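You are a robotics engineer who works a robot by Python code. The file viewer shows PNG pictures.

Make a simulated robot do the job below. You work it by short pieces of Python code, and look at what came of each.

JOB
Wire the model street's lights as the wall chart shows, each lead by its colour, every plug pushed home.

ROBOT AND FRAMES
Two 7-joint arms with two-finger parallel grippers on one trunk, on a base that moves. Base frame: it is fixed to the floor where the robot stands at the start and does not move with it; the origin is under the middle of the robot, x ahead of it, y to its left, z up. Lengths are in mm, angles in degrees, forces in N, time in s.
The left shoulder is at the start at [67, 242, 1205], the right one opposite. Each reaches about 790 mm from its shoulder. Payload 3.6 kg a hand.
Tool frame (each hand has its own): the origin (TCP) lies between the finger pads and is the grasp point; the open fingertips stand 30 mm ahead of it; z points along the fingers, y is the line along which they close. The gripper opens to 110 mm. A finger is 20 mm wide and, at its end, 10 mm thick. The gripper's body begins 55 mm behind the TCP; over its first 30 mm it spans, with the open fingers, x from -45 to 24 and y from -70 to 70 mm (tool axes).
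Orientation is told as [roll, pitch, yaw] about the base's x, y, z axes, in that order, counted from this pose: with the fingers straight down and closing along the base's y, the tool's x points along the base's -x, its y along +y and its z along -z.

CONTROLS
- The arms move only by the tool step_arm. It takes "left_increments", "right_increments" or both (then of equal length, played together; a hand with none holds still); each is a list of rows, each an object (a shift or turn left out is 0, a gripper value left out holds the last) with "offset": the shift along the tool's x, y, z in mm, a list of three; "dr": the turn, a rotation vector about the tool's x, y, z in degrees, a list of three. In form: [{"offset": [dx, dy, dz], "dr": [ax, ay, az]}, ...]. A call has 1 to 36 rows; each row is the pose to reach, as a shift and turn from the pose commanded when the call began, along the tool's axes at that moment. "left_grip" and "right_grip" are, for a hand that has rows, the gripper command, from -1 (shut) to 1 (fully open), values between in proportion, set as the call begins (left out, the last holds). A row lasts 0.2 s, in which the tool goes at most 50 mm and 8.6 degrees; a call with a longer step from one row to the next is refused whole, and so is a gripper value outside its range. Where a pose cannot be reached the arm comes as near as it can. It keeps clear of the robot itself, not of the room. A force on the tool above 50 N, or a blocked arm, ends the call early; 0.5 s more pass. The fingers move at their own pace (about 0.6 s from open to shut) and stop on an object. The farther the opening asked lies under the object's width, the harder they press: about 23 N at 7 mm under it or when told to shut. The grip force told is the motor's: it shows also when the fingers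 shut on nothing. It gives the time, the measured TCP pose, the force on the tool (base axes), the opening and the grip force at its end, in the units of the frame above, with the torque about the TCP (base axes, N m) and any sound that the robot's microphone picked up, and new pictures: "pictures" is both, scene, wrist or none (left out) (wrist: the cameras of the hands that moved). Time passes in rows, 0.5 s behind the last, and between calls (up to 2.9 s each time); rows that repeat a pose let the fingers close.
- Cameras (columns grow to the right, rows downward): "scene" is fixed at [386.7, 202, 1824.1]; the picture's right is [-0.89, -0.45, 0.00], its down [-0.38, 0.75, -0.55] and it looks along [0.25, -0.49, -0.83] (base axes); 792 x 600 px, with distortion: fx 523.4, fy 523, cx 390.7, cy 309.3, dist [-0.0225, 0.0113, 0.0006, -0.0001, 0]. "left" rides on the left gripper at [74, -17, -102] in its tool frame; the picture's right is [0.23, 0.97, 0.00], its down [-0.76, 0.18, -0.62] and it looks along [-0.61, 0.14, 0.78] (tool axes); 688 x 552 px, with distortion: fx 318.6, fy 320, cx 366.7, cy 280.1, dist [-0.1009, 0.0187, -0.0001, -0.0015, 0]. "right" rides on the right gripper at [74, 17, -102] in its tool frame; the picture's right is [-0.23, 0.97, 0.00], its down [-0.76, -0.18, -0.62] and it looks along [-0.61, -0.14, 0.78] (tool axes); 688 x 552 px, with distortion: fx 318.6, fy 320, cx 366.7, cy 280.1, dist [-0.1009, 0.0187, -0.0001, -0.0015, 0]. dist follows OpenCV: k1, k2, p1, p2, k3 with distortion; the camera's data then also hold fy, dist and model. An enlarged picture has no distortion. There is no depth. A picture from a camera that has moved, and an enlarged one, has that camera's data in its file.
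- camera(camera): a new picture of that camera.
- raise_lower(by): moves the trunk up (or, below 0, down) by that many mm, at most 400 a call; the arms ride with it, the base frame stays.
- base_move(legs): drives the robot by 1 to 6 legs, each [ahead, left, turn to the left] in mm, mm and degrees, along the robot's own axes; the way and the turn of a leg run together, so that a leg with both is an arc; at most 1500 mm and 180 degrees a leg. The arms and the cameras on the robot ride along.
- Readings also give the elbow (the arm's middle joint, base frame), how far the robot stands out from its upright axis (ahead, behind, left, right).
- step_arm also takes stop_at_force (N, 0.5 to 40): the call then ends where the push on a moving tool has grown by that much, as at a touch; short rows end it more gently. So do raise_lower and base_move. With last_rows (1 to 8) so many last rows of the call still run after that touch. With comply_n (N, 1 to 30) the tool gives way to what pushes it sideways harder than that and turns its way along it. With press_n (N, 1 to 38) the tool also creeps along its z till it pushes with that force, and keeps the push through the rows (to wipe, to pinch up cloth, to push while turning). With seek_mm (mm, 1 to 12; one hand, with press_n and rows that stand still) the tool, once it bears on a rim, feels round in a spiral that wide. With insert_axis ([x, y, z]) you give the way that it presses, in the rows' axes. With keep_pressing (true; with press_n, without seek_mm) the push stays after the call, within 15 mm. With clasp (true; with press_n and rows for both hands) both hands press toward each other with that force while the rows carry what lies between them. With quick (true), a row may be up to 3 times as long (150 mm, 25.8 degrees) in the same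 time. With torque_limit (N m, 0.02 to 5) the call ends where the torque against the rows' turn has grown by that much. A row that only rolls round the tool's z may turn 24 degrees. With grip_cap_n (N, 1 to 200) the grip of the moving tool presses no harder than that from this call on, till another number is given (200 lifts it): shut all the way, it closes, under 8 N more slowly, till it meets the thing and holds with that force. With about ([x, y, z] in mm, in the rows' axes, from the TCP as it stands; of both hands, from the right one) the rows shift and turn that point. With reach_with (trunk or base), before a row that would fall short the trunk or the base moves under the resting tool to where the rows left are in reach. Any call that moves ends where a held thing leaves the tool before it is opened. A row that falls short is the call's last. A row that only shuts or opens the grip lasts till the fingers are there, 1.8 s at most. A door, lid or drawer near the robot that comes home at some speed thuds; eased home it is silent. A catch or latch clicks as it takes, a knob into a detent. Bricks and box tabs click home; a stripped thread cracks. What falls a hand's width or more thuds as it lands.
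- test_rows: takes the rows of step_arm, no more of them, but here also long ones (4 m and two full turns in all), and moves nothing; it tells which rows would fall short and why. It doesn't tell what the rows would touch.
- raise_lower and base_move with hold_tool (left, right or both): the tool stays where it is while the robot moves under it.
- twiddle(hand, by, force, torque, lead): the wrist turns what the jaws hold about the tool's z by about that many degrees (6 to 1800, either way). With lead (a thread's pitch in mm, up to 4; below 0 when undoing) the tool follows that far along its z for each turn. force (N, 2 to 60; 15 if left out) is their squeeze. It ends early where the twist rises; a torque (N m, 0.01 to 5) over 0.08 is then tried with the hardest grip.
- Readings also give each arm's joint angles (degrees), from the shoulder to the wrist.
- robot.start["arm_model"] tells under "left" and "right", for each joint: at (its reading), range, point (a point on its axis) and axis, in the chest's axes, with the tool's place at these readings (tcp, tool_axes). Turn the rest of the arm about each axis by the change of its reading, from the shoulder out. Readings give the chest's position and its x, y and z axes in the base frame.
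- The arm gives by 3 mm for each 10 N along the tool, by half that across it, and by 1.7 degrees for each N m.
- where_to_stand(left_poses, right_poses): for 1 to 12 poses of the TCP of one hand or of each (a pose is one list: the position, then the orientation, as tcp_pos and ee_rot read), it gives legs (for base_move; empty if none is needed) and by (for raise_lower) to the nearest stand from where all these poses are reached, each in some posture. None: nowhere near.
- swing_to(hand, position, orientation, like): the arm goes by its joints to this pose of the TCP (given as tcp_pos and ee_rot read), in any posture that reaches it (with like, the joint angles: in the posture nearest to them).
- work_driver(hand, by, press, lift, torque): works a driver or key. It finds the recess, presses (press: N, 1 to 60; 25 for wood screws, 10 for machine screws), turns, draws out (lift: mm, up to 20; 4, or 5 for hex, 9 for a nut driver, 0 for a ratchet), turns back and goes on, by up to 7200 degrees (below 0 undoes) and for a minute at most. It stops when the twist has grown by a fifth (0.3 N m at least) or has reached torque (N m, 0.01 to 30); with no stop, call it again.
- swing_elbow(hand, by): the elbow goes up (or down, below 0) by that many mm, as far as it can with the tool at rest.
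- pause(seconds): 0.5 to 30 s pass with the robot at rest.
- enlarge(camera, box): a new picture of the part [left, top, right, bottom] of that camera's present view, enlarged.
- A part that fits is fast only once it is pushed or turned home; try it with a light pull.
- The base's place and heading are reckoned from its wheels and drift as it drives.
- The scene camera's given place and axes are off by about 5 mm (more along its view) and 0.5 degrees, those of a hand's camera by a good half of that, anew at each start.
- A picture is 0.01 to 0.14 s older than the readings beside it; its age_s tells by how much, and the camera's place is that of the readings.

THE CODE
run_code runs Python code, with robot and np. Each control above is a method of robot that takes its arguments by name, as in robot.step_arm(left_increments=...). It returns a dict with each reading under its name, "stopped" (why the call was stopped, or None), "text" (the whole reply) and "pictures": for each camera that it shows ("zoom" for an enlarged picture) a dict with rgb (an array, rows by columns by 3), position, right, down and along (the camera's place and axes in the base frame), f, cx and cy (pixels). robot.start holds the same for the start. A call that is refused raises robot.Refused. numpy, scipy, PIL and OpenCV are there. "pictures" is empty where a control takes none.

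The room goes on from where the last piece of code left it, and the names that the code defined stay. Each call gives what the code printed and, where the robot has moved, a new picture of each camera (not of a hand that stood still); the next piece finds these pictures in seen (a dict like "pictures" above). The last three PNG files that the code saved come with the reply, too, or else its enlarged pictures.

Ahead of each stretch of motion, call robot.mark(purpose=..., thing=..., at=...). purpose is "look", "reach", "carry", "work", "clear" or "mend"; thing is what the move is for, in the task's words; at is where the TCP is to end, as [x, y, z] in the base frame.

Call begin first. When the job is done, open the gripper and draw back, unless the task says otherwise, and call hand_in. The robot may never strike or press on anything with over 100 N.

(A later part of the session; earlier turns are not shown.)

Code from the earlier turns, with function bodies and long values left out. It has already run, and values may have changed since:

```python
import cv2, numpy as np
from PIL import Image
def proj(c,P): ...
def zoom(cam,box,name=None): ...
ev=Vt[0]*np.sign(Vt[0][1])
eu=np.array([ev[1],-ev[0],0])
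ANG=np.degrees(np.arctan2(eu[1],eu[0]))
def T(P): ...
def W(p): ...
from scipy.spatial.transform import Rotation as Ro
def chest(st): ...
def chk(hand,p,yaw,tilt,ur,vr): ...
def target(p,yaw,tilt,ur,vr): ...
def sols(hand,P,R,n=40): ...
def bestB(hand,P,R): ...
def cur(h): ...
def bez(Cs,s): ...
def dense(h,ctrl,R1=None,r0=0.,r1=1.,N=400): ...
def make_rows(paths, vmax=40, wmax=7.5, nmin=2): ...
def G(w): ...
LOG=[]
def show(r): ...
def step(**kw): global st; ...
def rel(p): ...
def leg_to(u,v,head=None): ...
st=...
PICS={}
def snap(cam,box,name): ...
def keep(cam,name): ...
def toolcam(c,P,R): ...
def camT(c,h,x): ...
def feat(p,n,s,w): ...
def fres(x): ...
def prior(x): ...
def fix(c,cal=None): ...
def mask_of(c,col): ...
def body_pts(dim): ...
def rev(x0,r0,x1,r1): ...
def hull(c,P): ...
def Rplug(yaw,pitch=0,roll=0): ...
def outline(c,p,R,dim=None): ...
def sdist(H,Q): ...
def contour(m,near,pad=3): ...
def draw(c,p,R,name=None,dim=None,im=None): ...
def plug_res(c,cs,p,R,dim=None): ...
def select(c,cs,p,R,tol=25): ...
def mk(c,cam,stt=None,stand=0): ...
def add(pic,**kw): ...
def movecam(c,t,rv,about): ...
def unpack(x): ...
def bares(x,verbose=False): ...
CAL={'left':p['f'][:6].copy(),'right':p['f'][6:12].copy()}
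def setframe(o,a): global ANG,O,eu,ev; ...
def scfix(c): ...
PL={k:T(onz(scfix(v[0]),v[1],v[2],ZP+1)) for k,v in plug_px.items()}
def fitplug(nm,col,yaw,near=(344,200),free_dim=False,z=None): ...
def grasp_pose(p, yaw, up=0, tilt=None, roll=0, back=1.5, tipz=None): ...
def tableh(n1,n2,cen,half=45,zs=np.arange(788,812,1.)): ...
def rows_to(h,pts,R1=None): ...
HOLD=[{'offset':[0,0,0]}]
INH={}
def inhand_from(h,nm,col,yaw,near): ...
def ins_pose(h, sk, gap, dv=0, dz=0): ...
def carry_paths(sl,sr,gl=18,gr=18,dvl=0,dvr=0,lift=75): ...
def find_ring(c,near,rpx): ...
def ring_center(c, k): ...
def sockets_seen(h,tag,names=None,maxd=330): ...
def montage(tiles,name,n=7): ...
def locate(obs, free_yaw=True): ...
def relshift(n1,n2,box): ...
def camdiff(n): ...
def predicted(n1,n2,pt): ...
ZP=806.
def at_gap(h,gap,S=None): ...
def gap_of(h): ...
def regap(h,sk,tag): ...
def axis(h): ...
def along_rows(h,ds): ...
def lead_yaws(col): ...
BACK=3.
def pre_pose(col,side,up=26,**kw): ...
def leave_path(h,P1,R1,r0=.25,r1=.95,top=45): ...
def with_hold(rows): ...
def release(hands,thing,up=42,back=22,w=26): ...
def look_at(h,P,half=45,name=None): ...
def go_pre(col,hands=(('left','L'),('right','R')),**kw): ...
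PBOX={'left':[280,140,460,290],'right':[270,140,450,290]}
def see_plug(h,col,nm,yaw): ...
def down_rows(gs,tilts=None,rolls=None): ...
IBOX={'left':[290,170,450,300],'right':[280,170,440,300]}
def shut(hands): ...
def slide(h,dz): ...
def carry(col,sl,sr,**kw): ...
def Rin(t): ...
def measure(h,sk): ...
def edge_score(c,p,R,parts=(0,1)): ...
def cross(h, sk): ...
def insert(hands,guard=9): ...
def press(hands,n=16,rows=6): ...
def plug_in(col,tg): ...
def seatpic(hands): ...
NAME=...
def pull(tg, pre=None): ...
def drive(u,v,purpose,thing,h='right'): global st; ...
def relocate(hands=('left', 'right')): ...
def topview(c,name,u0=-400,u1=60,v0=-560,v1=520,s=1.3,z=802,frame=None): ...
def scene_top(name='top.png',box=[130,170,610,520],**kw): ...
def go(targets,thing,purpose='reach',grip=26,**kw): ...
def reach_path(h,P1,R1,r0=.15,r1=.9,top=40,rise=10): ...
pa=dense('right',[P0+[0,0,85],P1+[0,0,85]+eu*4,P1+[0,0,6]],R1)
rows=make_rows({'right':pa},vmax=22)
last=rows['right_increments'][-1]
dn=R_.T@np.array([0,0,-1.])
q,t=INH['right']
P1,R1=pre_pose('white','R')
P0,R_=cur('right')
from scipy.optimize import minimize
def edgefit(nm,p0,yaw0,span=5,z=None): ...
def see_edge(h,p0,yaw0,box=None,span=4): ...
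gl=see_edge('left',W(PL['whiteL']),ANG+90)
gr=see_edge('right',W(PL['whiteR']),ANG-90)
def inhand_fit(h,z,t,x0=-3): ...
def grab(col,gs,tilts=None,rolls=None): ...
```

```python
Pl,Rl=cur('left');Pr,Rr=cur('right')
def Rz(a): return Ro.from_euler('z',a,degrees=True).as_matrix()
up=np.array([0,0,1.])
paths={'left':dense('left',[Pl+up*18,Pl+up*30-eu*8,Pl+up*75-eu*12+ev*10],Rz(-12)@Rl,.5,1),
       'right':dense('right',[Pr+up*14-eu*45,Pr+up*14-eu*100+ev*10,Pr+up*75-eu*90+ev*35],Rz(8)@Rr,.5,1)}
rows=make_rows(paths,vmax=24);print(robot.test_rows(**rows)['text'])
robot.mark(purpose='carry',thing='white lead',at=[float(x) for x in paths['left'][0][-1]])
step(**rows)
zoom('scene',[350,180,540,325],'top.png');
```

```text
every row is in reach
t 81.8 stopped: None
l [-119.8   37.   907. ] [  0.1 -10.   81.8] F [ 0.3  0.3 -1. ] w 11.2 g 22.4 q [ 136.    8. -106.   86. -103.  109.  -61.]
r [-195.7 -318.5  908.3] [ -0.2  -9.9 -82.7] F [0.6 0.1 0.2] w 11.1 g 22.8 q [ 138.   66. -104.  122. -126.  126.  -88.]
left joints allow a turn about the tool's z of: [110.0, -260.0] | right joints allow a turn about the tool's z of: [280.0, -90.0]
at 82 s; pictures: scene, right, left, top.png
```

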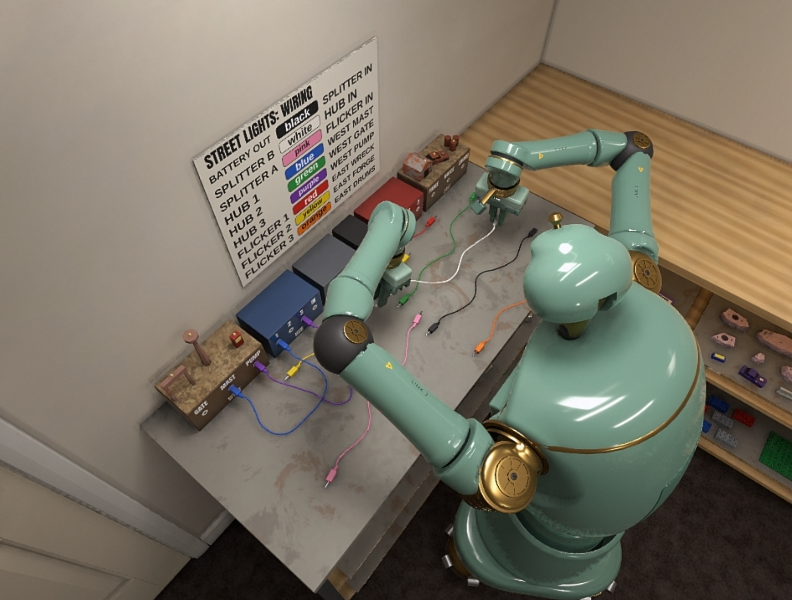

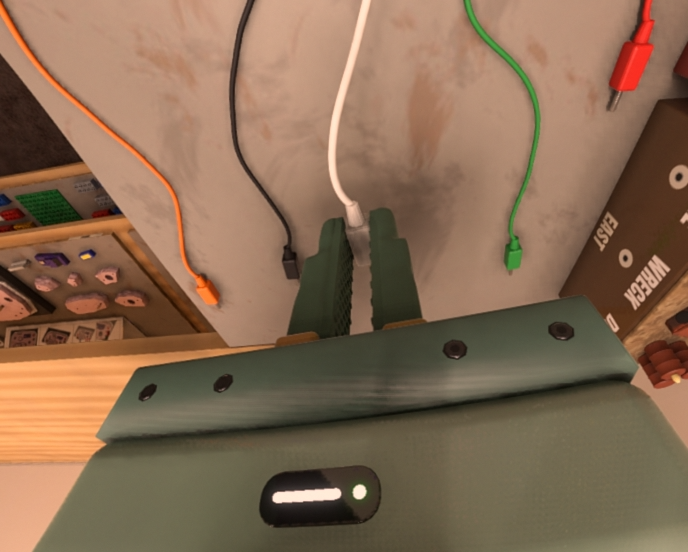

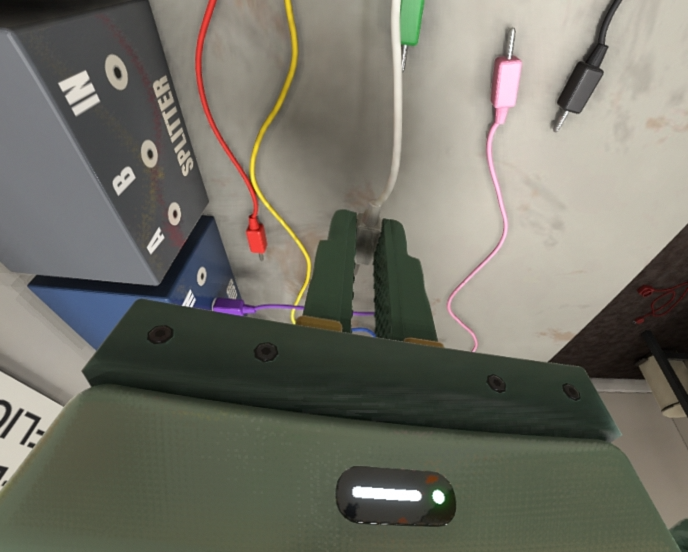

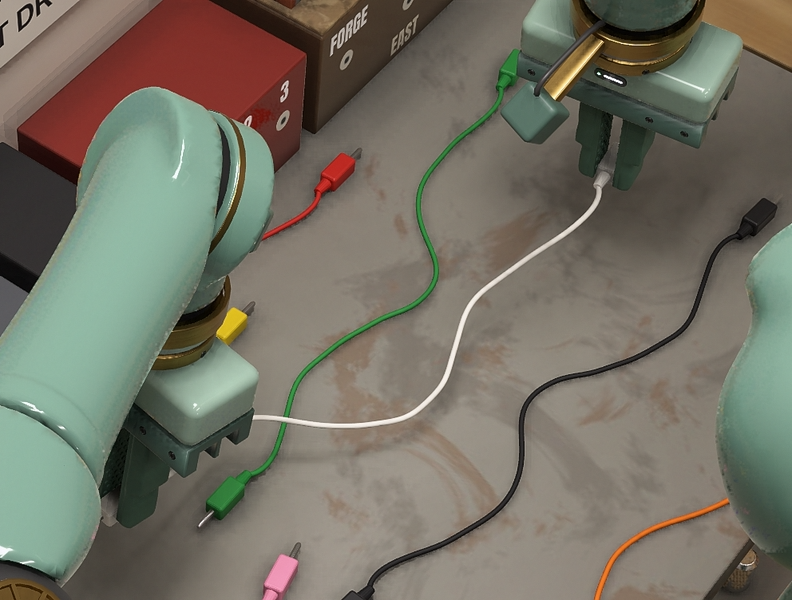

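```python
def carry_paths(sl,sr,gl=18,gr=18,dvl=0,dvr=0,lift=75,r0=.08,r1=.85):
    out={}
    for h,s,g,dv in(('left',sl,gl,dvl),('right',sr,gr,dvr)):
        P0,_=cur(h);P1,R1=ins_pose(h,s,g,dv);mid=P0*.4+P1*.6;mid[2]=max(P0[2]+lift,P1[2]+60)+10
        out[h]=dense(h,[P0+[0,0,lift] if lift>30 else P0*.8+P1*.2+[0,0,lift+10],mid,P1-25*eu+[0,0,50],P1],R1,r0,r1)
    return out
if carry('white','HIN','SB',dvr=-45,lift=20,r0=0):
    measure('left','HIN');measure('right','SB')
    a=cross('left','HIN');b=cross('right','SB');Image.fromarray(np.hstack([a[1],b[1]])).save('cross.png')
```

```text
14 every row is in reach
t 85.7 stopped: None
l [-51.4 123.2 871.1] [ -0.1 -10.3  -0.3] F [-0.4  0.1  0.5] w 11.2 g 23.2 q [ 133.   25. -111.   92. -104.   88. -143.]
r [-53.7 -22.  871.6] [  0.  -10.   -0.3] F [-0.4 -0.3 -0.4] w 11.1 g 23.2 q [ 124.   14. -100.   83. -115.   98. -141.]
left joints allow a turn about the tool's z of: [30.0, -340.0] | right joints allow a turn about the tool's z of: [330.0, -30.0]
  seen ['H2', 'SA', 'SB', 'SIN'] shift [0.2, 0.5, -0.36, -0.09, 0.03] +- [0.17, 0.14, 0.14, 0.13, 0.11] rms mm 0.01 ring r [7.1 7.  7.  7. ]
  gap left HIN [16.2 -1.6 -0.2]
  seen ['HIN', 'SA', 'SB', 'FIN', 'F1', 'F2', 'F3'] shift [0.21, -0.44, 0.18, -0.05, -0.09] +- [0.09, 0.12, 0.08, 0.05, 0.04] rms mm 0.08 ring r [7.  7.  7.  7.1 7.1 7.  7. ]
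  gap right SB [ 17.3 -47.7  -0. ]
  cross left -1.0 1.55
  cross right 0.5 1.94
at 86 s; pictures: scene, right, left, cross.png
```

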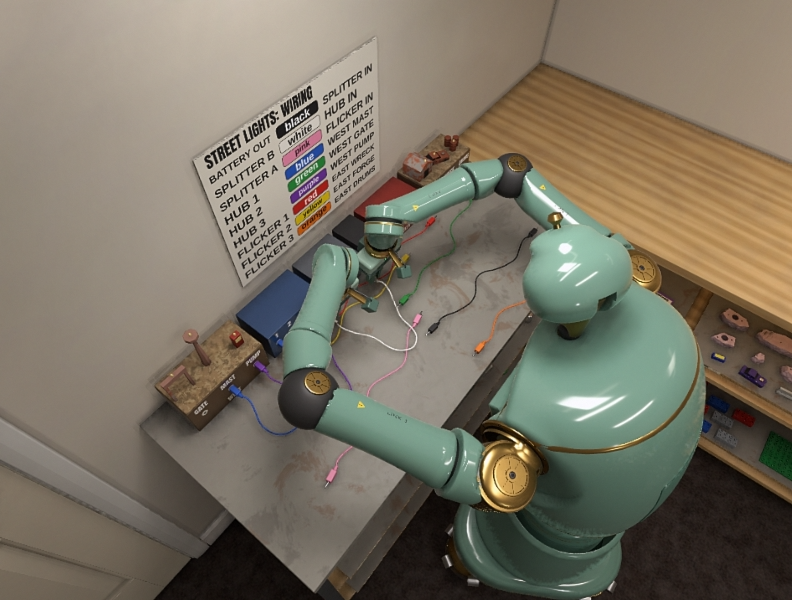

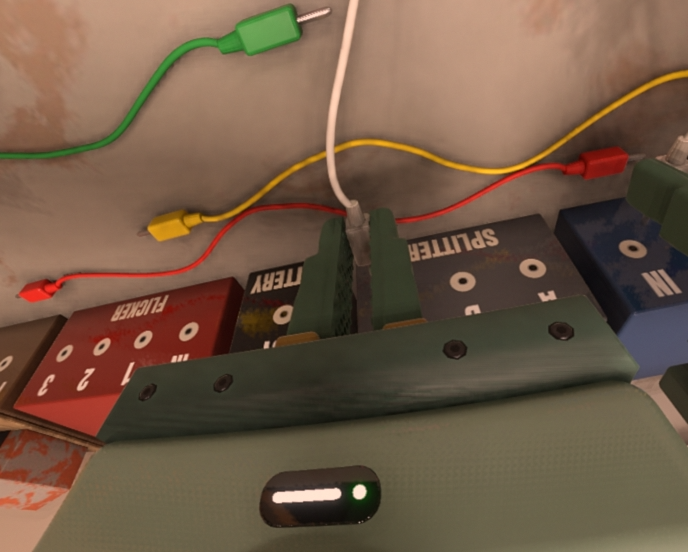

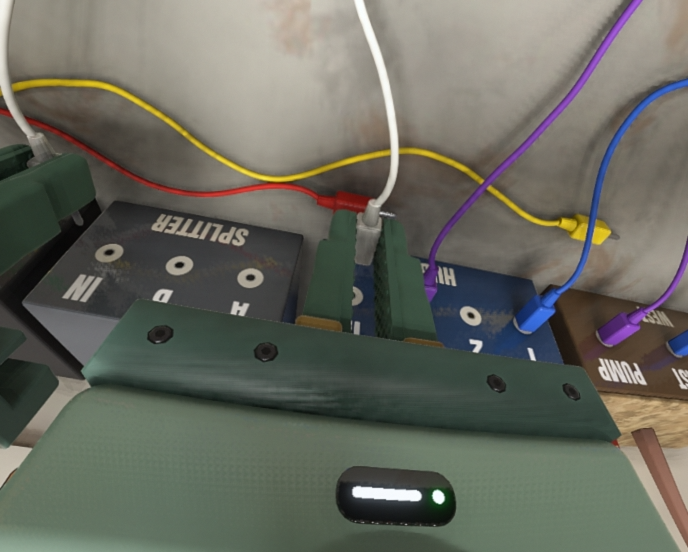

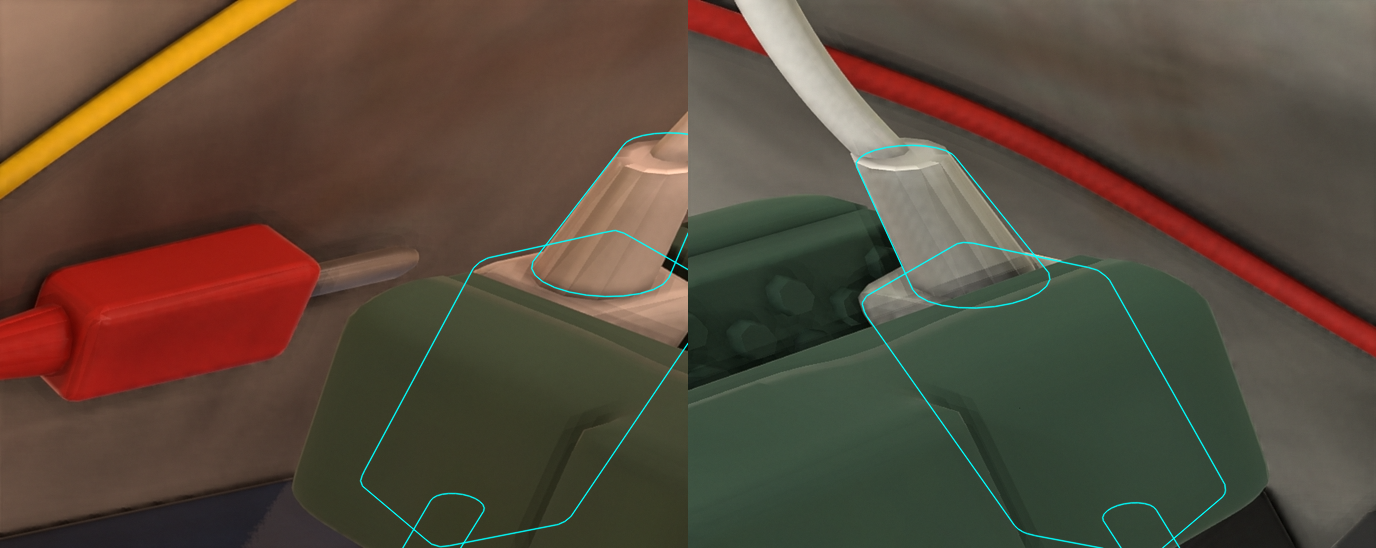

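```python
slide('left',-0.5)
def press(hands,n=17,rows=8):
    a=np.mean([axis(h) for h in hands],0)
    step(**{h+'_increments':HOLD*rows for h in hands},press_n=n,insert_axis=[float(x) for x in a])
def depth(g): return g[0]-0.78*g[2]
def seat(col,tg):
    gs=plug_in(col,tg);print('depth',{h:round(depth(g),1) for h,g in gs.items()})
    if all(depth(g)<-14.0 for g in gs.values()) and 'snap' in (st['text']+LOG[-2]['text']):
        gs=pull(tg,{h:5.0 for h in tg});print('after pull',{h:round(depth(g),1) for h,g in gs.items()});seatpic(list(tg))
        return all(depth(g)<-14.0 for g in gs.values())
    return False
print(seat('white',{'left':'HIN'}))
```

```text
t 88.0 stopped: None
l [-24.3 124.1 871.3] [-0.1 -9.7  0.2] F [-6.2 -0.2 -0.8] w 11.2 g 22.9 q [ 131.   22. -112.   83. -103.   88. -149.]
r [-54.  -22.3 871.6] [  0.  -10.   -0.3] F [-0.7  0.5  0.1] w 11.1 g 22.8 q [ 124.   14. -100.   83. -115.   98. -141.]
left joints allow a turn about the tool's z of: [20.0, -340.0]
  seen ['H2', 'SA', 'SB', 'SIN'] shift [0.7, -0.11, -0.31, -0.12, 0.03] +- [0.15, 0.14, 0.15, 0.11, 0.11] rms mm 0.01 ring r [7.1 7.  7.  7. ]
  gap left HIN [-9.8  0.2  0. ]
t 89.9 stopped: None
l [-20.  123.9 873.7] [-0.1 -9.1  0.2] F [-17.5  -0.1  -0.2] w 11.2 g 22.3 q [ 131.   21. -112.   80. -102.   89. -151.]
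r [-54.  -22.5 871.7] [  0.  -10.   -0.3] F [ 0.2 -0.4 -0.8] w 11.1 g 22.7 q [ 124.   14. -100.   83. -115.   98. -141.]
left joints allow a turn about the tool's z of: [20.0, -350.0] | heard: snap
  seen ['H2', 'SA', 'SB', 'SIN'] shift [-0.94, -0.48, 1.98, -0.12, -0.05] +- [0.14, 0.14, 0.15, 0.11, 0.11] rms mm 0.02 ring r [7.2 7.1 7.1 7.2]
  gap left HIN [-15.4   0.3  -0.2]
depth {'left': np.float64(-15.3)}
t 92.3 stopped: stopped in row 7 (left hand): the force on the tool changed by as much as was asked; the commanded pose now lies on the row's line, as far along as the tool got
l [-20.4 123.9 873.2] [  0.  -10.1   0.3] F [-0.1  1.  -0.3] w 11.2 g 23.1 q [ 131.   22. -112.   82. -103.   88. -149.]
r [-53.8 -22.6 871.7] [ 0.  -9.9 -0.3] F [-0.3  0.4  0.5] w 11.1 g 22.5 q [ 124.   14. -100.   83. -115.   98. -141.]
left joints allow a turn about the tool's z of: [20.0, -340.0] | stopped in row 7 (left hand): the force on the tool changed by as much as was asked; the commanded pose now lies on the row's line, as far along as the tool got
  seen ['H2', 'SA', 'SB', 'SIN'] shift [-0.85, -0.36, 1.8, -0.07, 0.06] +- [0.14, 0.14, 0.15, 0.11, 0.11] rms mm 0.02 ring r [7.2 7.1 7.1 7.1]
  gap left HIN [-15.4   0.3   0. ]
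after pull {'left': np.float64(-15.4)}
True
at 92 s; pictures: scene, left, seat.png
```

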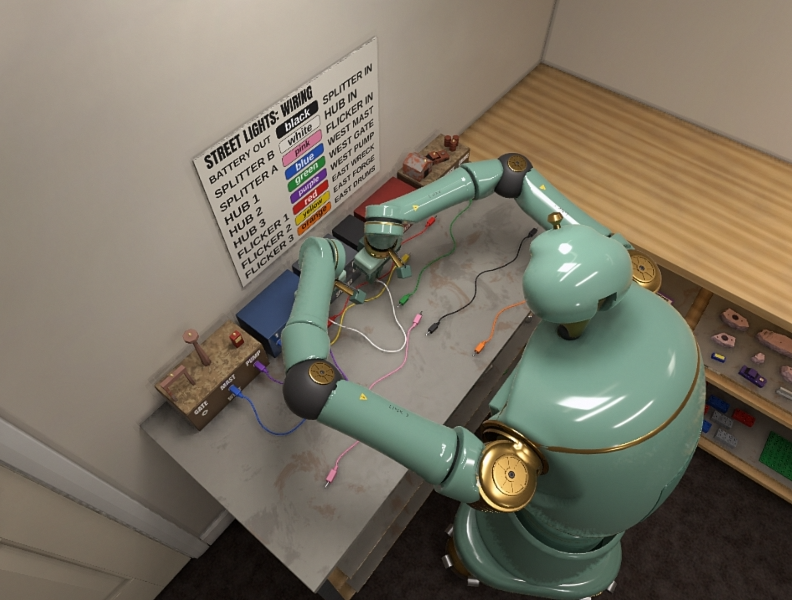

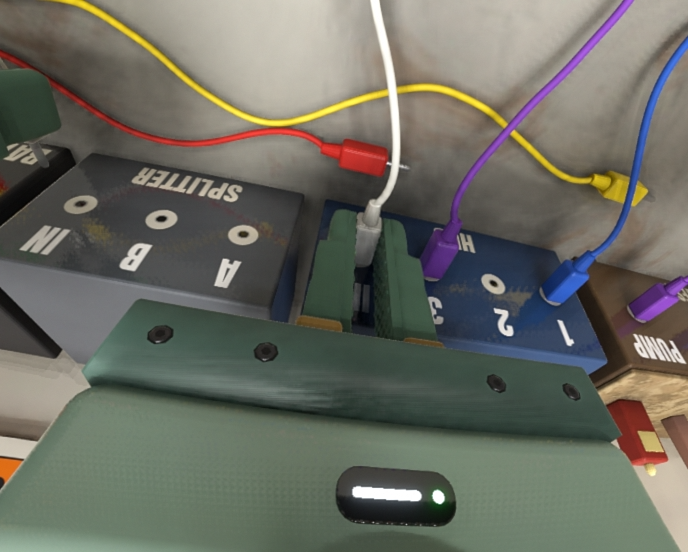

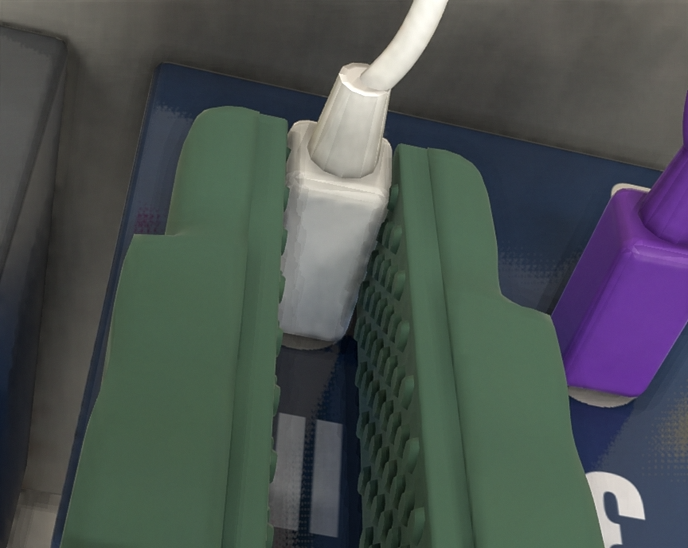

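```python
def step_aside(h,thing,side,up_=50,back=45,w=23):
    P0,R_=cur(h);pa=dense(h,[P0-R_[:,2]*45,P0+[0,0,up_]-eu*back*.7,P0+[0,0,up_]-eu*back+ev*side])
    robot.mark(purpose='clear',thing=thing,at=[float(x) for x in pa[0][-1]])
    step(**with_hold(make_rows({h:pa},vmax=30)),**{h+'_grip':G(w)})
def line_up(h,col,sk,gap=12):
    P1,R1=at_gap(h,gap);P0,_=cur(h);rows=make_rows({h:dense(h,[P1-eu*8,P1],R1)},vmax=25)
    t=robot.test_rows(**rows)['text']
    if 'every row is in reach' not in t: print(t);return False
    robot.mark(purpose='carry',thing=col+' plug to '+NAME[sk],at=[float(x) for x in P1])
    step(**rows);measure(h,sk);return True
step_aside('left','white lead',50)
if line_up('right','white','SB'): print(seat('white',{'right':'SB'}))
```

```text
t 94.0 stopped: None
l [-64.3 175.4 922.4] [ -0.1 -10.1   0.3] F [ 0.3 -0.2 -0.1] w 22.6 g 0.0 q [ 140.   33. -112.   96. -102.   93. -150.]
r [-53.8 -23.  871.7] [ 0.  -9.9 -0.3] F [-0.4 -0.4 -0.7] w 11.1 g 23.0 q [ 124.   14. -100.   83. -115.   98. -141.]
left joints allow a turn about the tool's z of: [20.0, -350.0]
t 95.0 stopped: None
l [-64.2 175.2 922.3] [  0.  -10.    0.3] F [-0.4  0.  -0.7] w 22.6 g 0.1 q [ 140.   33. -112.   96. -102.   93. -150.]
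r [-47.9  25.8 870.9] [ 0.  -9.9 -0.3] F [-0.4  1.  -0.2] w 11.1 g 22.6 q [ 124.    4. -100.   74. -114.   99. -142.]
right joints allow a turn about the tool's z of: [330.0, -30.0]
  seen ['SA', 'BAT', 'FIN', 'F1', 'F2'] shift [0.87, 0.53, 0.04, 0.03, -0.01] +- [0.14, 0.13, 0.12, 0.08, 0.07] rms mm 0.08 ring r [7. 7. 7. 7. 7.]
  gap right SB [12.1 -0.8 -0.8]
t 97.1 stopped: None
l [-63.7 172.7 922.3] [  0.  -10.1   0.3] F [-0.1  0.9  0. ] w 22.6 g 0.0 q [ 140.   33. -112.   96. -102.   93. -150.]
r [-26.5  26.9 871.8] [ 0.  -9.5  0. ] F [-5.9 -2.  -0.7] w 11.1 g 22.8 q [ 123.    2. -100.   65. -113.   99. -148.]
right joints allow a turn about the tool's z of: [340.0, -20.0]
  seen ['SA', 'BAT', 'FIN', 'F1', 'F2'] shift [-0.18, 0.58, 0.15, 0.04, 0.08] +- [0.13, 0.13, 0.13, 0.08, 0.07] rms mm 0.07 ring r [7.1 7.1 7.1 7.1 7. ]
  gap right SB [-10.3   0.4  -0.5]
t 98.9 stopped: None
l [-65.5 172.5 922.4] [  0.  -10.1   0.3] F [0.4 0.8 1. ] w 22.6 g 0.1 q [ 140.   33. -112.   96. -102.   93. -150.]
r [-20.9  26.4 871.7] [-0.1 -9.2  0.3] F [-15.1  -6.2  -0.9] w 11.1 g 22.5 q [ 123.    1. -101.   62. -112.   99. -150.]
right joints allow a turn about the tool's z of: [340.0, -20.0] | heard: snap
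  seen ['SA', 'BAT', 'FIN', 'F1'] shift [-0.17, 0.12, 0.06, 0.12, 0.08] +- [0.14, 0.13, 0.15, 0.09, 0.1] rms mm 0.07 ring r [7.1 7.1 7.1 7.1]
  gap right SB [-15.8   0.5  -0.7]
depth {'right': np.float64(-15.3)}
t 100.3 stopped: stopped in row 4 (right hand): the force on the tool changed by as much as was asked; the commanded pose now lies on the row's line, as far along as the tool got
l [-65.1 174.8 921.1] [  0.  -10.    0.3] F [ 0.5 -0.6  0.2] w 22.6 g 0.0 q [ 140.   33. -112.   96. -102.   93. -150.]
r [-21.3  26.4 871.4] [-0.1 -9.9  0.2] F [-0.8 -2.4 -0.2] w 11.1 g 23.1 q [ 123.    1. -101.   64. -113.   98. -148.]
right joints allow a turn about the tool's z of: [340.0, -20.0] | stopped in row 4 (right hand): the force on the tool changed by as much as was asked; the commanded pose now lies on the row's line, as far along as the tool got
  seen ['SA', 'BAT', 'FIN', 'F1'] shift [-0.44, 0.12, 0.23, 0.0, 0.03] +- [0.14, 0.13, 0.15, 0.1, 0.1] rms mm 0.07 ring r [7.1 7.1 7.1 7.1]
  gap right SB [-15.8   0.4  -0.6]
after pull {'right': np.float64(-15.3)}
True
at 100 s; pictures: scene, right, left, seat.png
```

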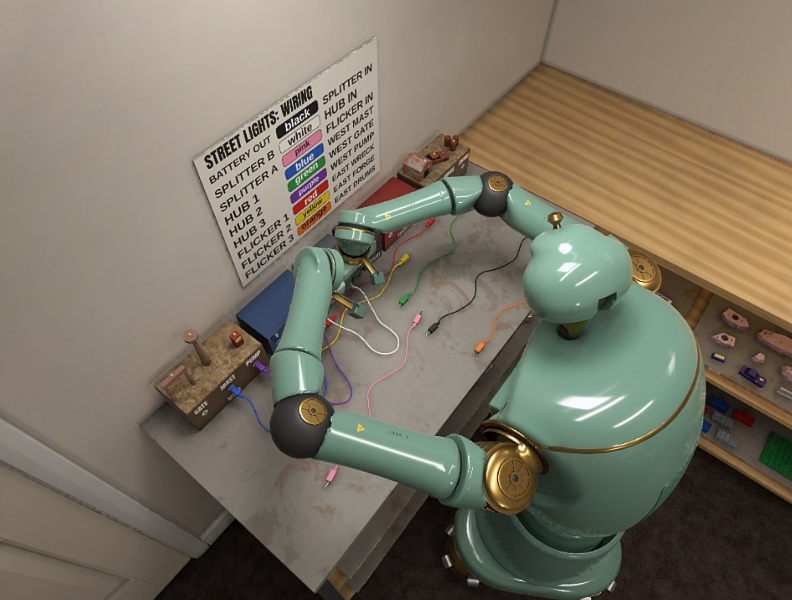

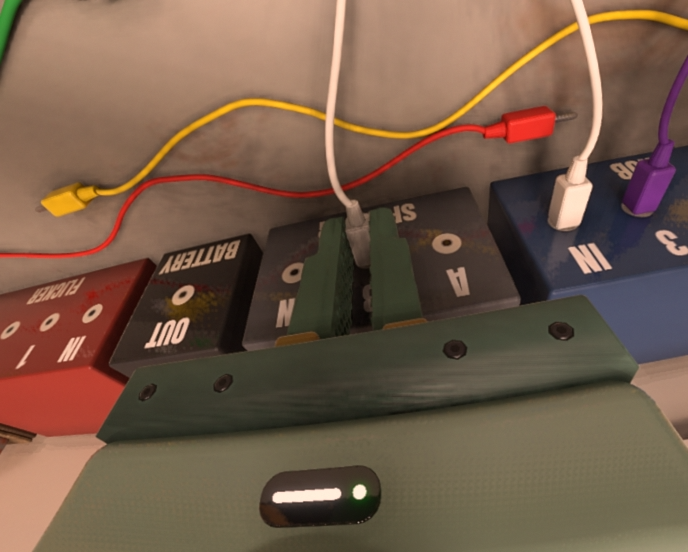

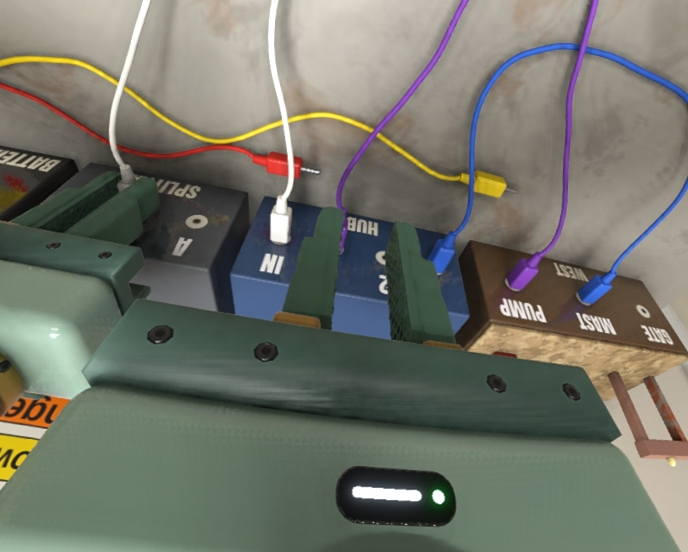

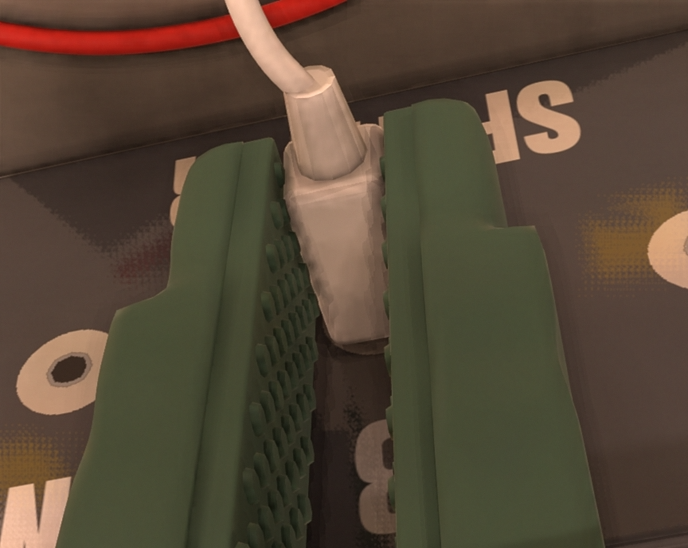

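```python
release(['right'],'white lead',up=48,back=35,w=24)
YAW={'greenL':90,'greenR':-91.5}
def pre_pose(col,side,up=26,**kw):
    y=YAW.get(col+side,lead_yaws(col)[0 if side=='L' else 1]);return grasp_pose(W(PL[col+side]),ANG+y,up=up,back=BACK,**kw)
def see_both(col,hands=('left','right'),span=5):
    gs={}
    for h in hands:
        s=h[0].upper();y=YAW.get(col+s,lead_yaws(col)[0 if s=='L' else 1]);gs[h]=see_edge(h,W(PL[col+s]),ANG+y,span=span)
    Image.fromarray(np.hstack([g[2] for g in gs.values()])).save('fit.png');return gs
if go({'left':pre_pose('green','L'),'right':pre_pose('green','R')},'green lead'):
    gs=see_both('green')
```

```text
t 102.8 stopped: None
l [-65.2 175.  920.9] [  0.  -10.    0.3] F [ 0.1 -0.3  0.7] w 22.6 g 0.1 q [ 140.   33. -112.   96. -102.   93. -150.]
r [-56.   29.2 920.1] [  0.1 -10.2   0. ] F [0.6 0.4 0.2] w 23.6 g 0.0 q [ 129.    4.  -98.   73. -111.  102. -144.]
right joints allow a turn about the tool's z of: [340.0, -30.0]
18 every row is in reach
t 106.8 stopped: None
l [-129.3  -53.6  858.8] [  0.2 -10.1  89.8] F [ 0.1  0.5 -0.9] w 26.0 g 0.1 q [ 128.   -8. -107.   71. -103.  107.  -50.]
r [ -66.  -420.9  857.1] [  0.1 -10.2 -91.2] F [ 0.5 -0.4  1. ] w 26.0 g 0.0 q [ 127.   57. -109.   84. -126.  111. -100.]
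left joints allow a turn about the tool's z of: [120.0, -230.0] | right joints allow a turn about the tool's z of: [290.0, -70.0]
lp [-130.   -35.7  806. ] 90.0 moved [ 1.4  4.4 -0. ]
rp [ -69.4 -430.3  806. ] -83.3 moved [-1.5  0.6  8.2]
at 107 s; pictures: scene, right, left, fit.png
```

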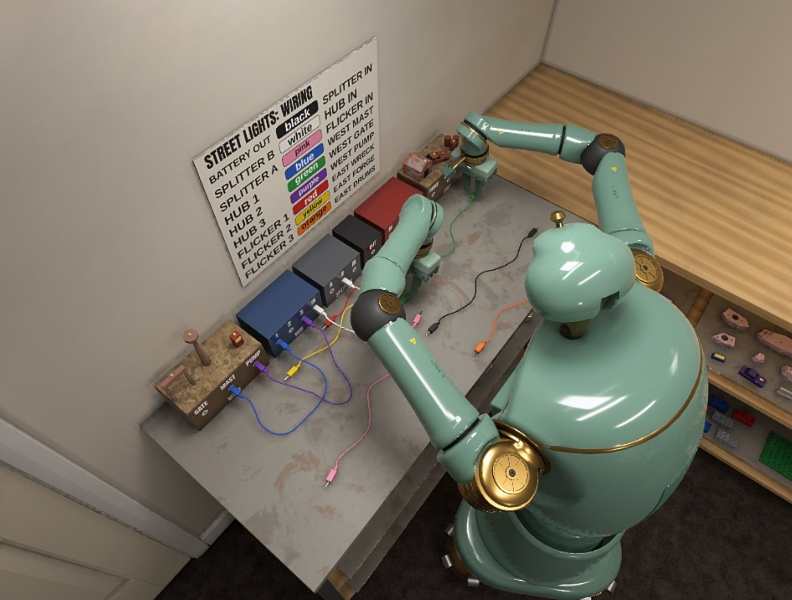

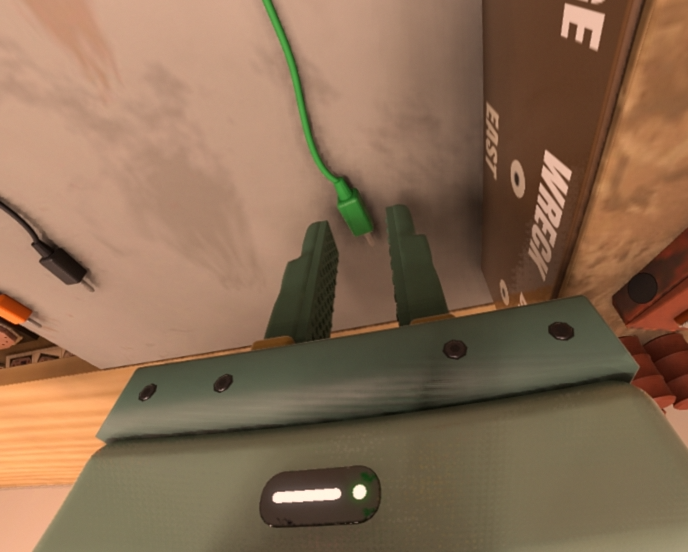

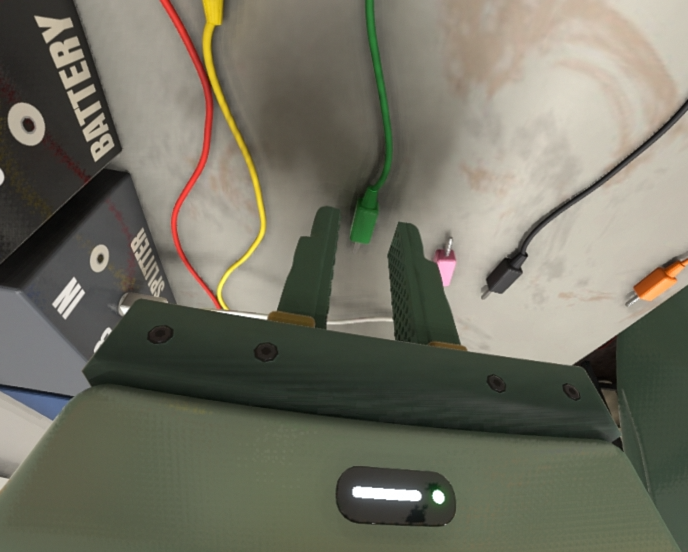

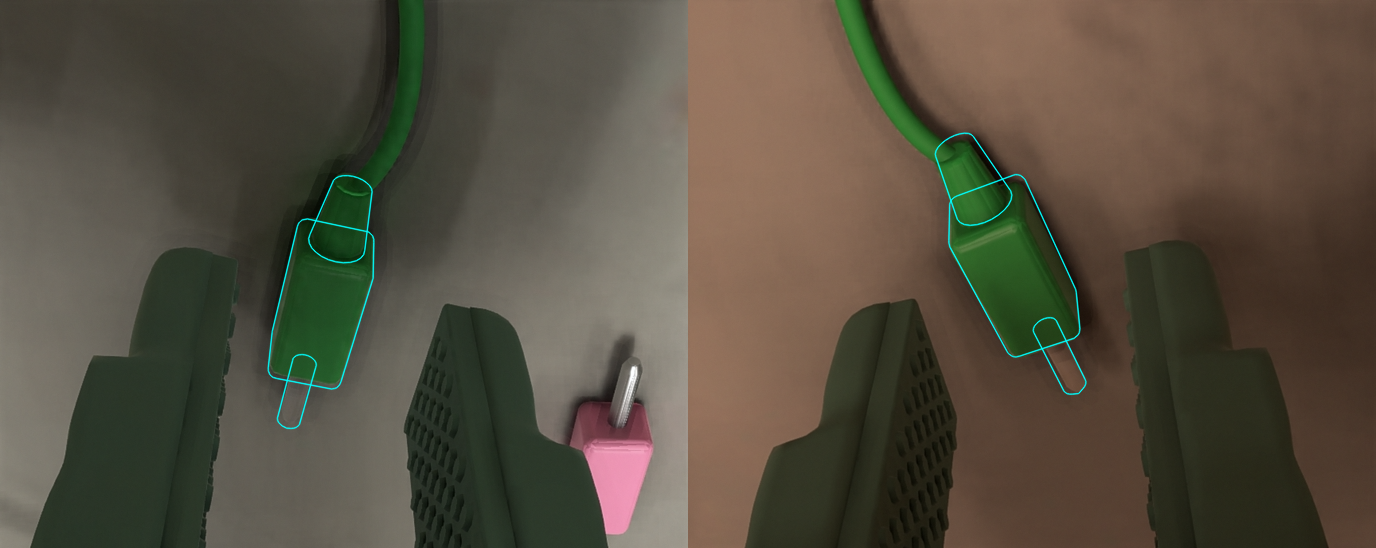

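```python
def carry_high(col,sl,sr,shift,gap=55,dz=95,dvl=0,dvr=0):
    paths={}
    for h,s,dv in(('left',sl,dvl),('right',sr,dvr)):
        P0,_=cur(h);P1,R1=ins_pose(h,s,gap,dv-shift,dz)
        paths[h]=dense(h,[P0+up*110-eu*15,P0*.5+P1*.5+up*75-eu*15,P1],R1,.1,.95)
    rows=make_rows(paths,vmax=38);t=robot.test_rows(**rows)['text'];print(len(rows['left_increments']),t)
    if 'every row is in reach' not in t: return False
    robot.mark(purpose='carry',thing=col+' lead',at=[float(x) for x in paths['left'][0][-1]])
    step(**rows);return True
if grab('green',gs):
    carry_high('green','GATE','H2',215)
```

```text
t 108.5 stopped: None
l [-131.4  -44.5  832.5] [-0.2 -9.7 90.3] F [ 0.9  0.5 -0.3] w 26.0 g 0.1 q [ 125.   -6. -108.   75. -105.  103.  -46.]
r [ -70.5 -422.   833.1] [ -0.1  -9.7 -83.4] F [ 0.2  0.2 -0.2] w 26.0 g 0.1 q [ 124.   59. -108.   86. -125.  106. -104.]
left joints allow a turn about the tool's z of: [120.0, -240.0] | right joints allow a turn about the tool's z of: [290.0, -70.0]
t 109.1 stopped: None
l [-131.3  -43.9  832.7] [-0.2 -9.7 90.2] F [-0.1  0.4  0.6] w 10.9 g 22.8 q [ 125.   -6. -108.   75. -105.  103.  -46.]
r [ -70.3 -421.5  832.9] [ -0.1  -9.7 -83.4] F [-0.6 -0.2  0.1] w 10.9 g 22.9 q [ 124.   59. -108.   86. -125.  106. -104.]
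left joints allow a turn about the tool's z of: [120.0, -240.0] | right joints allow a turn about the tool's z of: [290.0, -70.0]
  in hand left [-1.9  0.  27.7] 9.7
  in hand right [-4.4  0.  28. ] 9.7
17 every row is in reach
t 113.1 stopped: None
l [-87.6 232.2 968. ] [ 0.  -9.7  0. ] F [-0.2 -0.5 -0.8] w 10.9 g 23.3 q [ 147.   42. -114.  100. -101.   99. -159.]
r [-90.9 -14.5 967.4] [-0.1 -9.9 -0.1] F [ 0.2 -0.9  1. ] w 10.8 g 23.8 q [ 135.   14.  -96.   86. -110.  108. -143.]
left joints allow a turn about the tool's z of: [10.0, -360.0] | right joints allow a turn about the tool's z of: [340.0, -30.0]
at 113 s; pictures: scene, right, left, held.png
```

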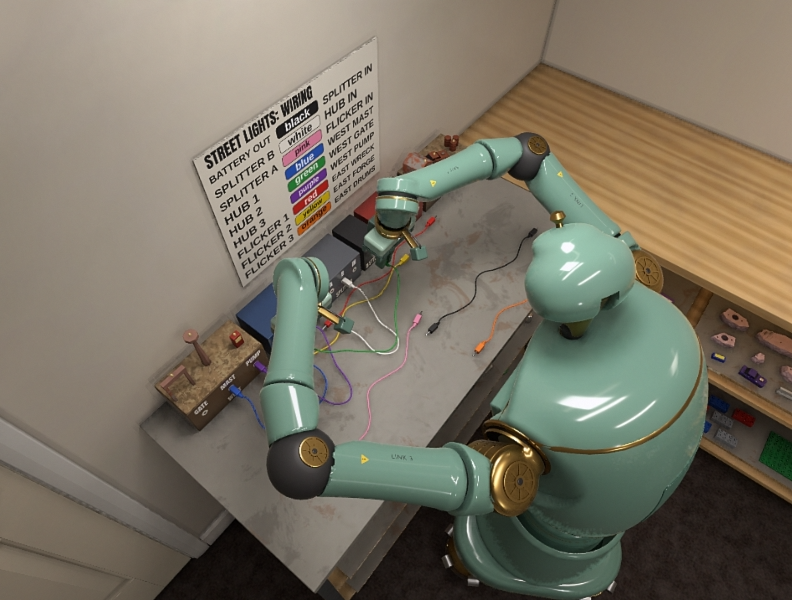

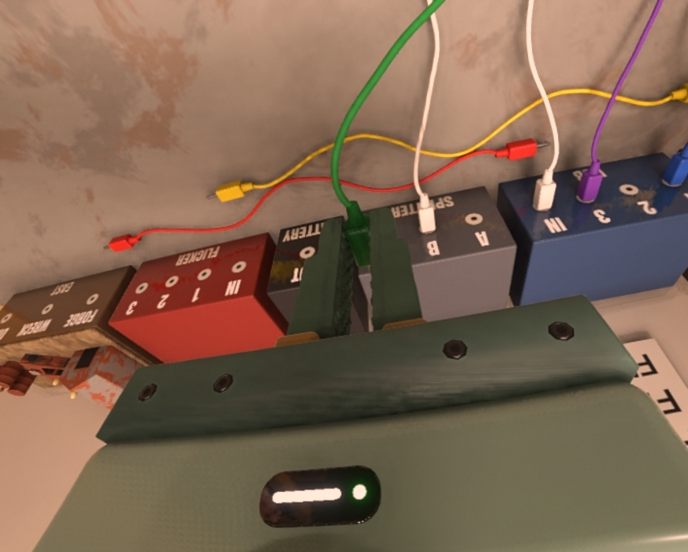

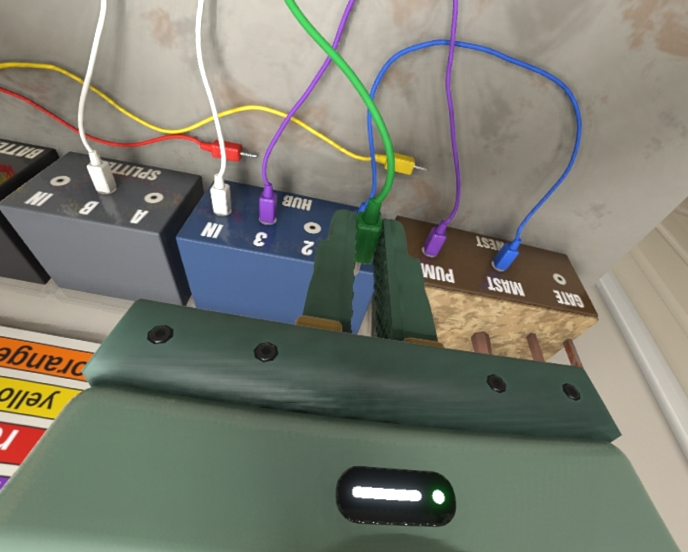

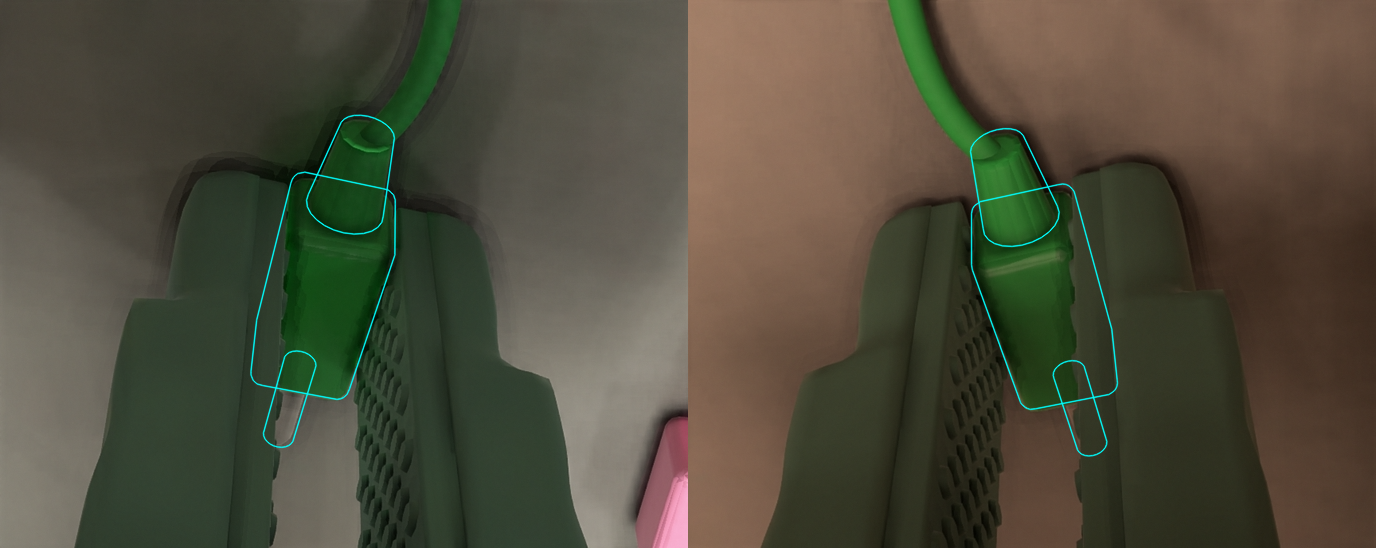

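```python
drive(-670,232,'carry','green lead','left')
relocate()
def descend(col,sl,sr,gap=16,dvl=0,dvr=0):
    paths={}
    for h,s,dv in(('left',sl,dvl),('right',sr,dvr)):
        P1,R1=ins_pose(h,s,gap,dv);paths[h]=dense(h,[P1-eu*12+up*55,P1-eu*10+up*8,P1],R1)
    rows=make_rows(paths,vmax=30);t=robot.test_rows(**rows)['text'];print(len(rows['left_increments']),t)
    if 'every row is in reach' not in t: return False
    robot.mark(purpose='carry',thing=col+' lead',at=[float(x) for x in paths['left'][0][-1]])
    step(**rows);return True
if descend('green','GATE','H2'):
    _,t1=measure('left','GATE');_,t2=measure('right','H2');montage(t1+t2,'rings.png')
```

```text
t 114.9 stopped: None
l [-87.6 453.9 968.1] [ 0.1 -9.7  0. ] F [-0.7 -1.1 -0.6] w 10.9 g 23.1 q [ 147.   42. -114.   99. -101.   99. -159.]
r [-92.4 206.8 967.2] [ -0.1 -10.   -0.1] F [-0.5 -0.5 -0.4] w 10.8 g 22.9 q [ 135.   14.  -96.   86. -110.  108. -143.]
robot [-669.9  230.2] 0.013069222634996436
  seen ['SA'] shift [-2.26, -3.33, 0.64, 0.0, 0.0] +- [5.62, 5.06, 6.54, 0.5, 0.2] rms mm 0.0 ring r [7.1]
6 every row is in reach
t 116.4 stopped: None
l [-50.5 447.6 871.3] [ 0.  -9.7  0.1] F [ 0.6  0.1 -0.5] w 10.9 g 23.3 q [ 134.   39. -115.   96. -106.   88. -153.]
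r [-52.7 202.7 873. ] [-0.2 -9.9 -0.1] F [ 0.1  0.  -1. ] w 10.8 g 23.1 q [ 124.   14. -101.   83. -114.   97. -141.]
left joints allow a turn about the tool's z of: [20.0, -350.0] | right joints allow a turn about the tool's z of: [330.0, -30.0]
numpy/_core/fromnumeric.py:3860: RuntimeWarning: Mean of empty slice.
  return _methods._mean(a, axis=axis, dtype=dtype,
numpy/_core/_methods.py:144: RuntimeWarning: invalid value encountered in scalar divide
  ret = ret.dtype.type(ret / rcount)
  seen [] shift [0.0, 0.0, 0.0, 0.0, 0.0] +- [10.0, 10.0, 10.0, 0.5, 0.2] rms mm nan ring r []
  gap left GATE [nan nan nan]
  seen ['SA', 'SIN'] shift [1.68, 1.94, 0.69, -0.1, 0.02] +- [0.98, 1.26, 0.79, 0.28, 0.18] rms mm 0.01 ring r [7. 7.]
  gap right H2 [18.   0.3  0.5]
at 116 s; pictures: scene, right, left, rings.png
```

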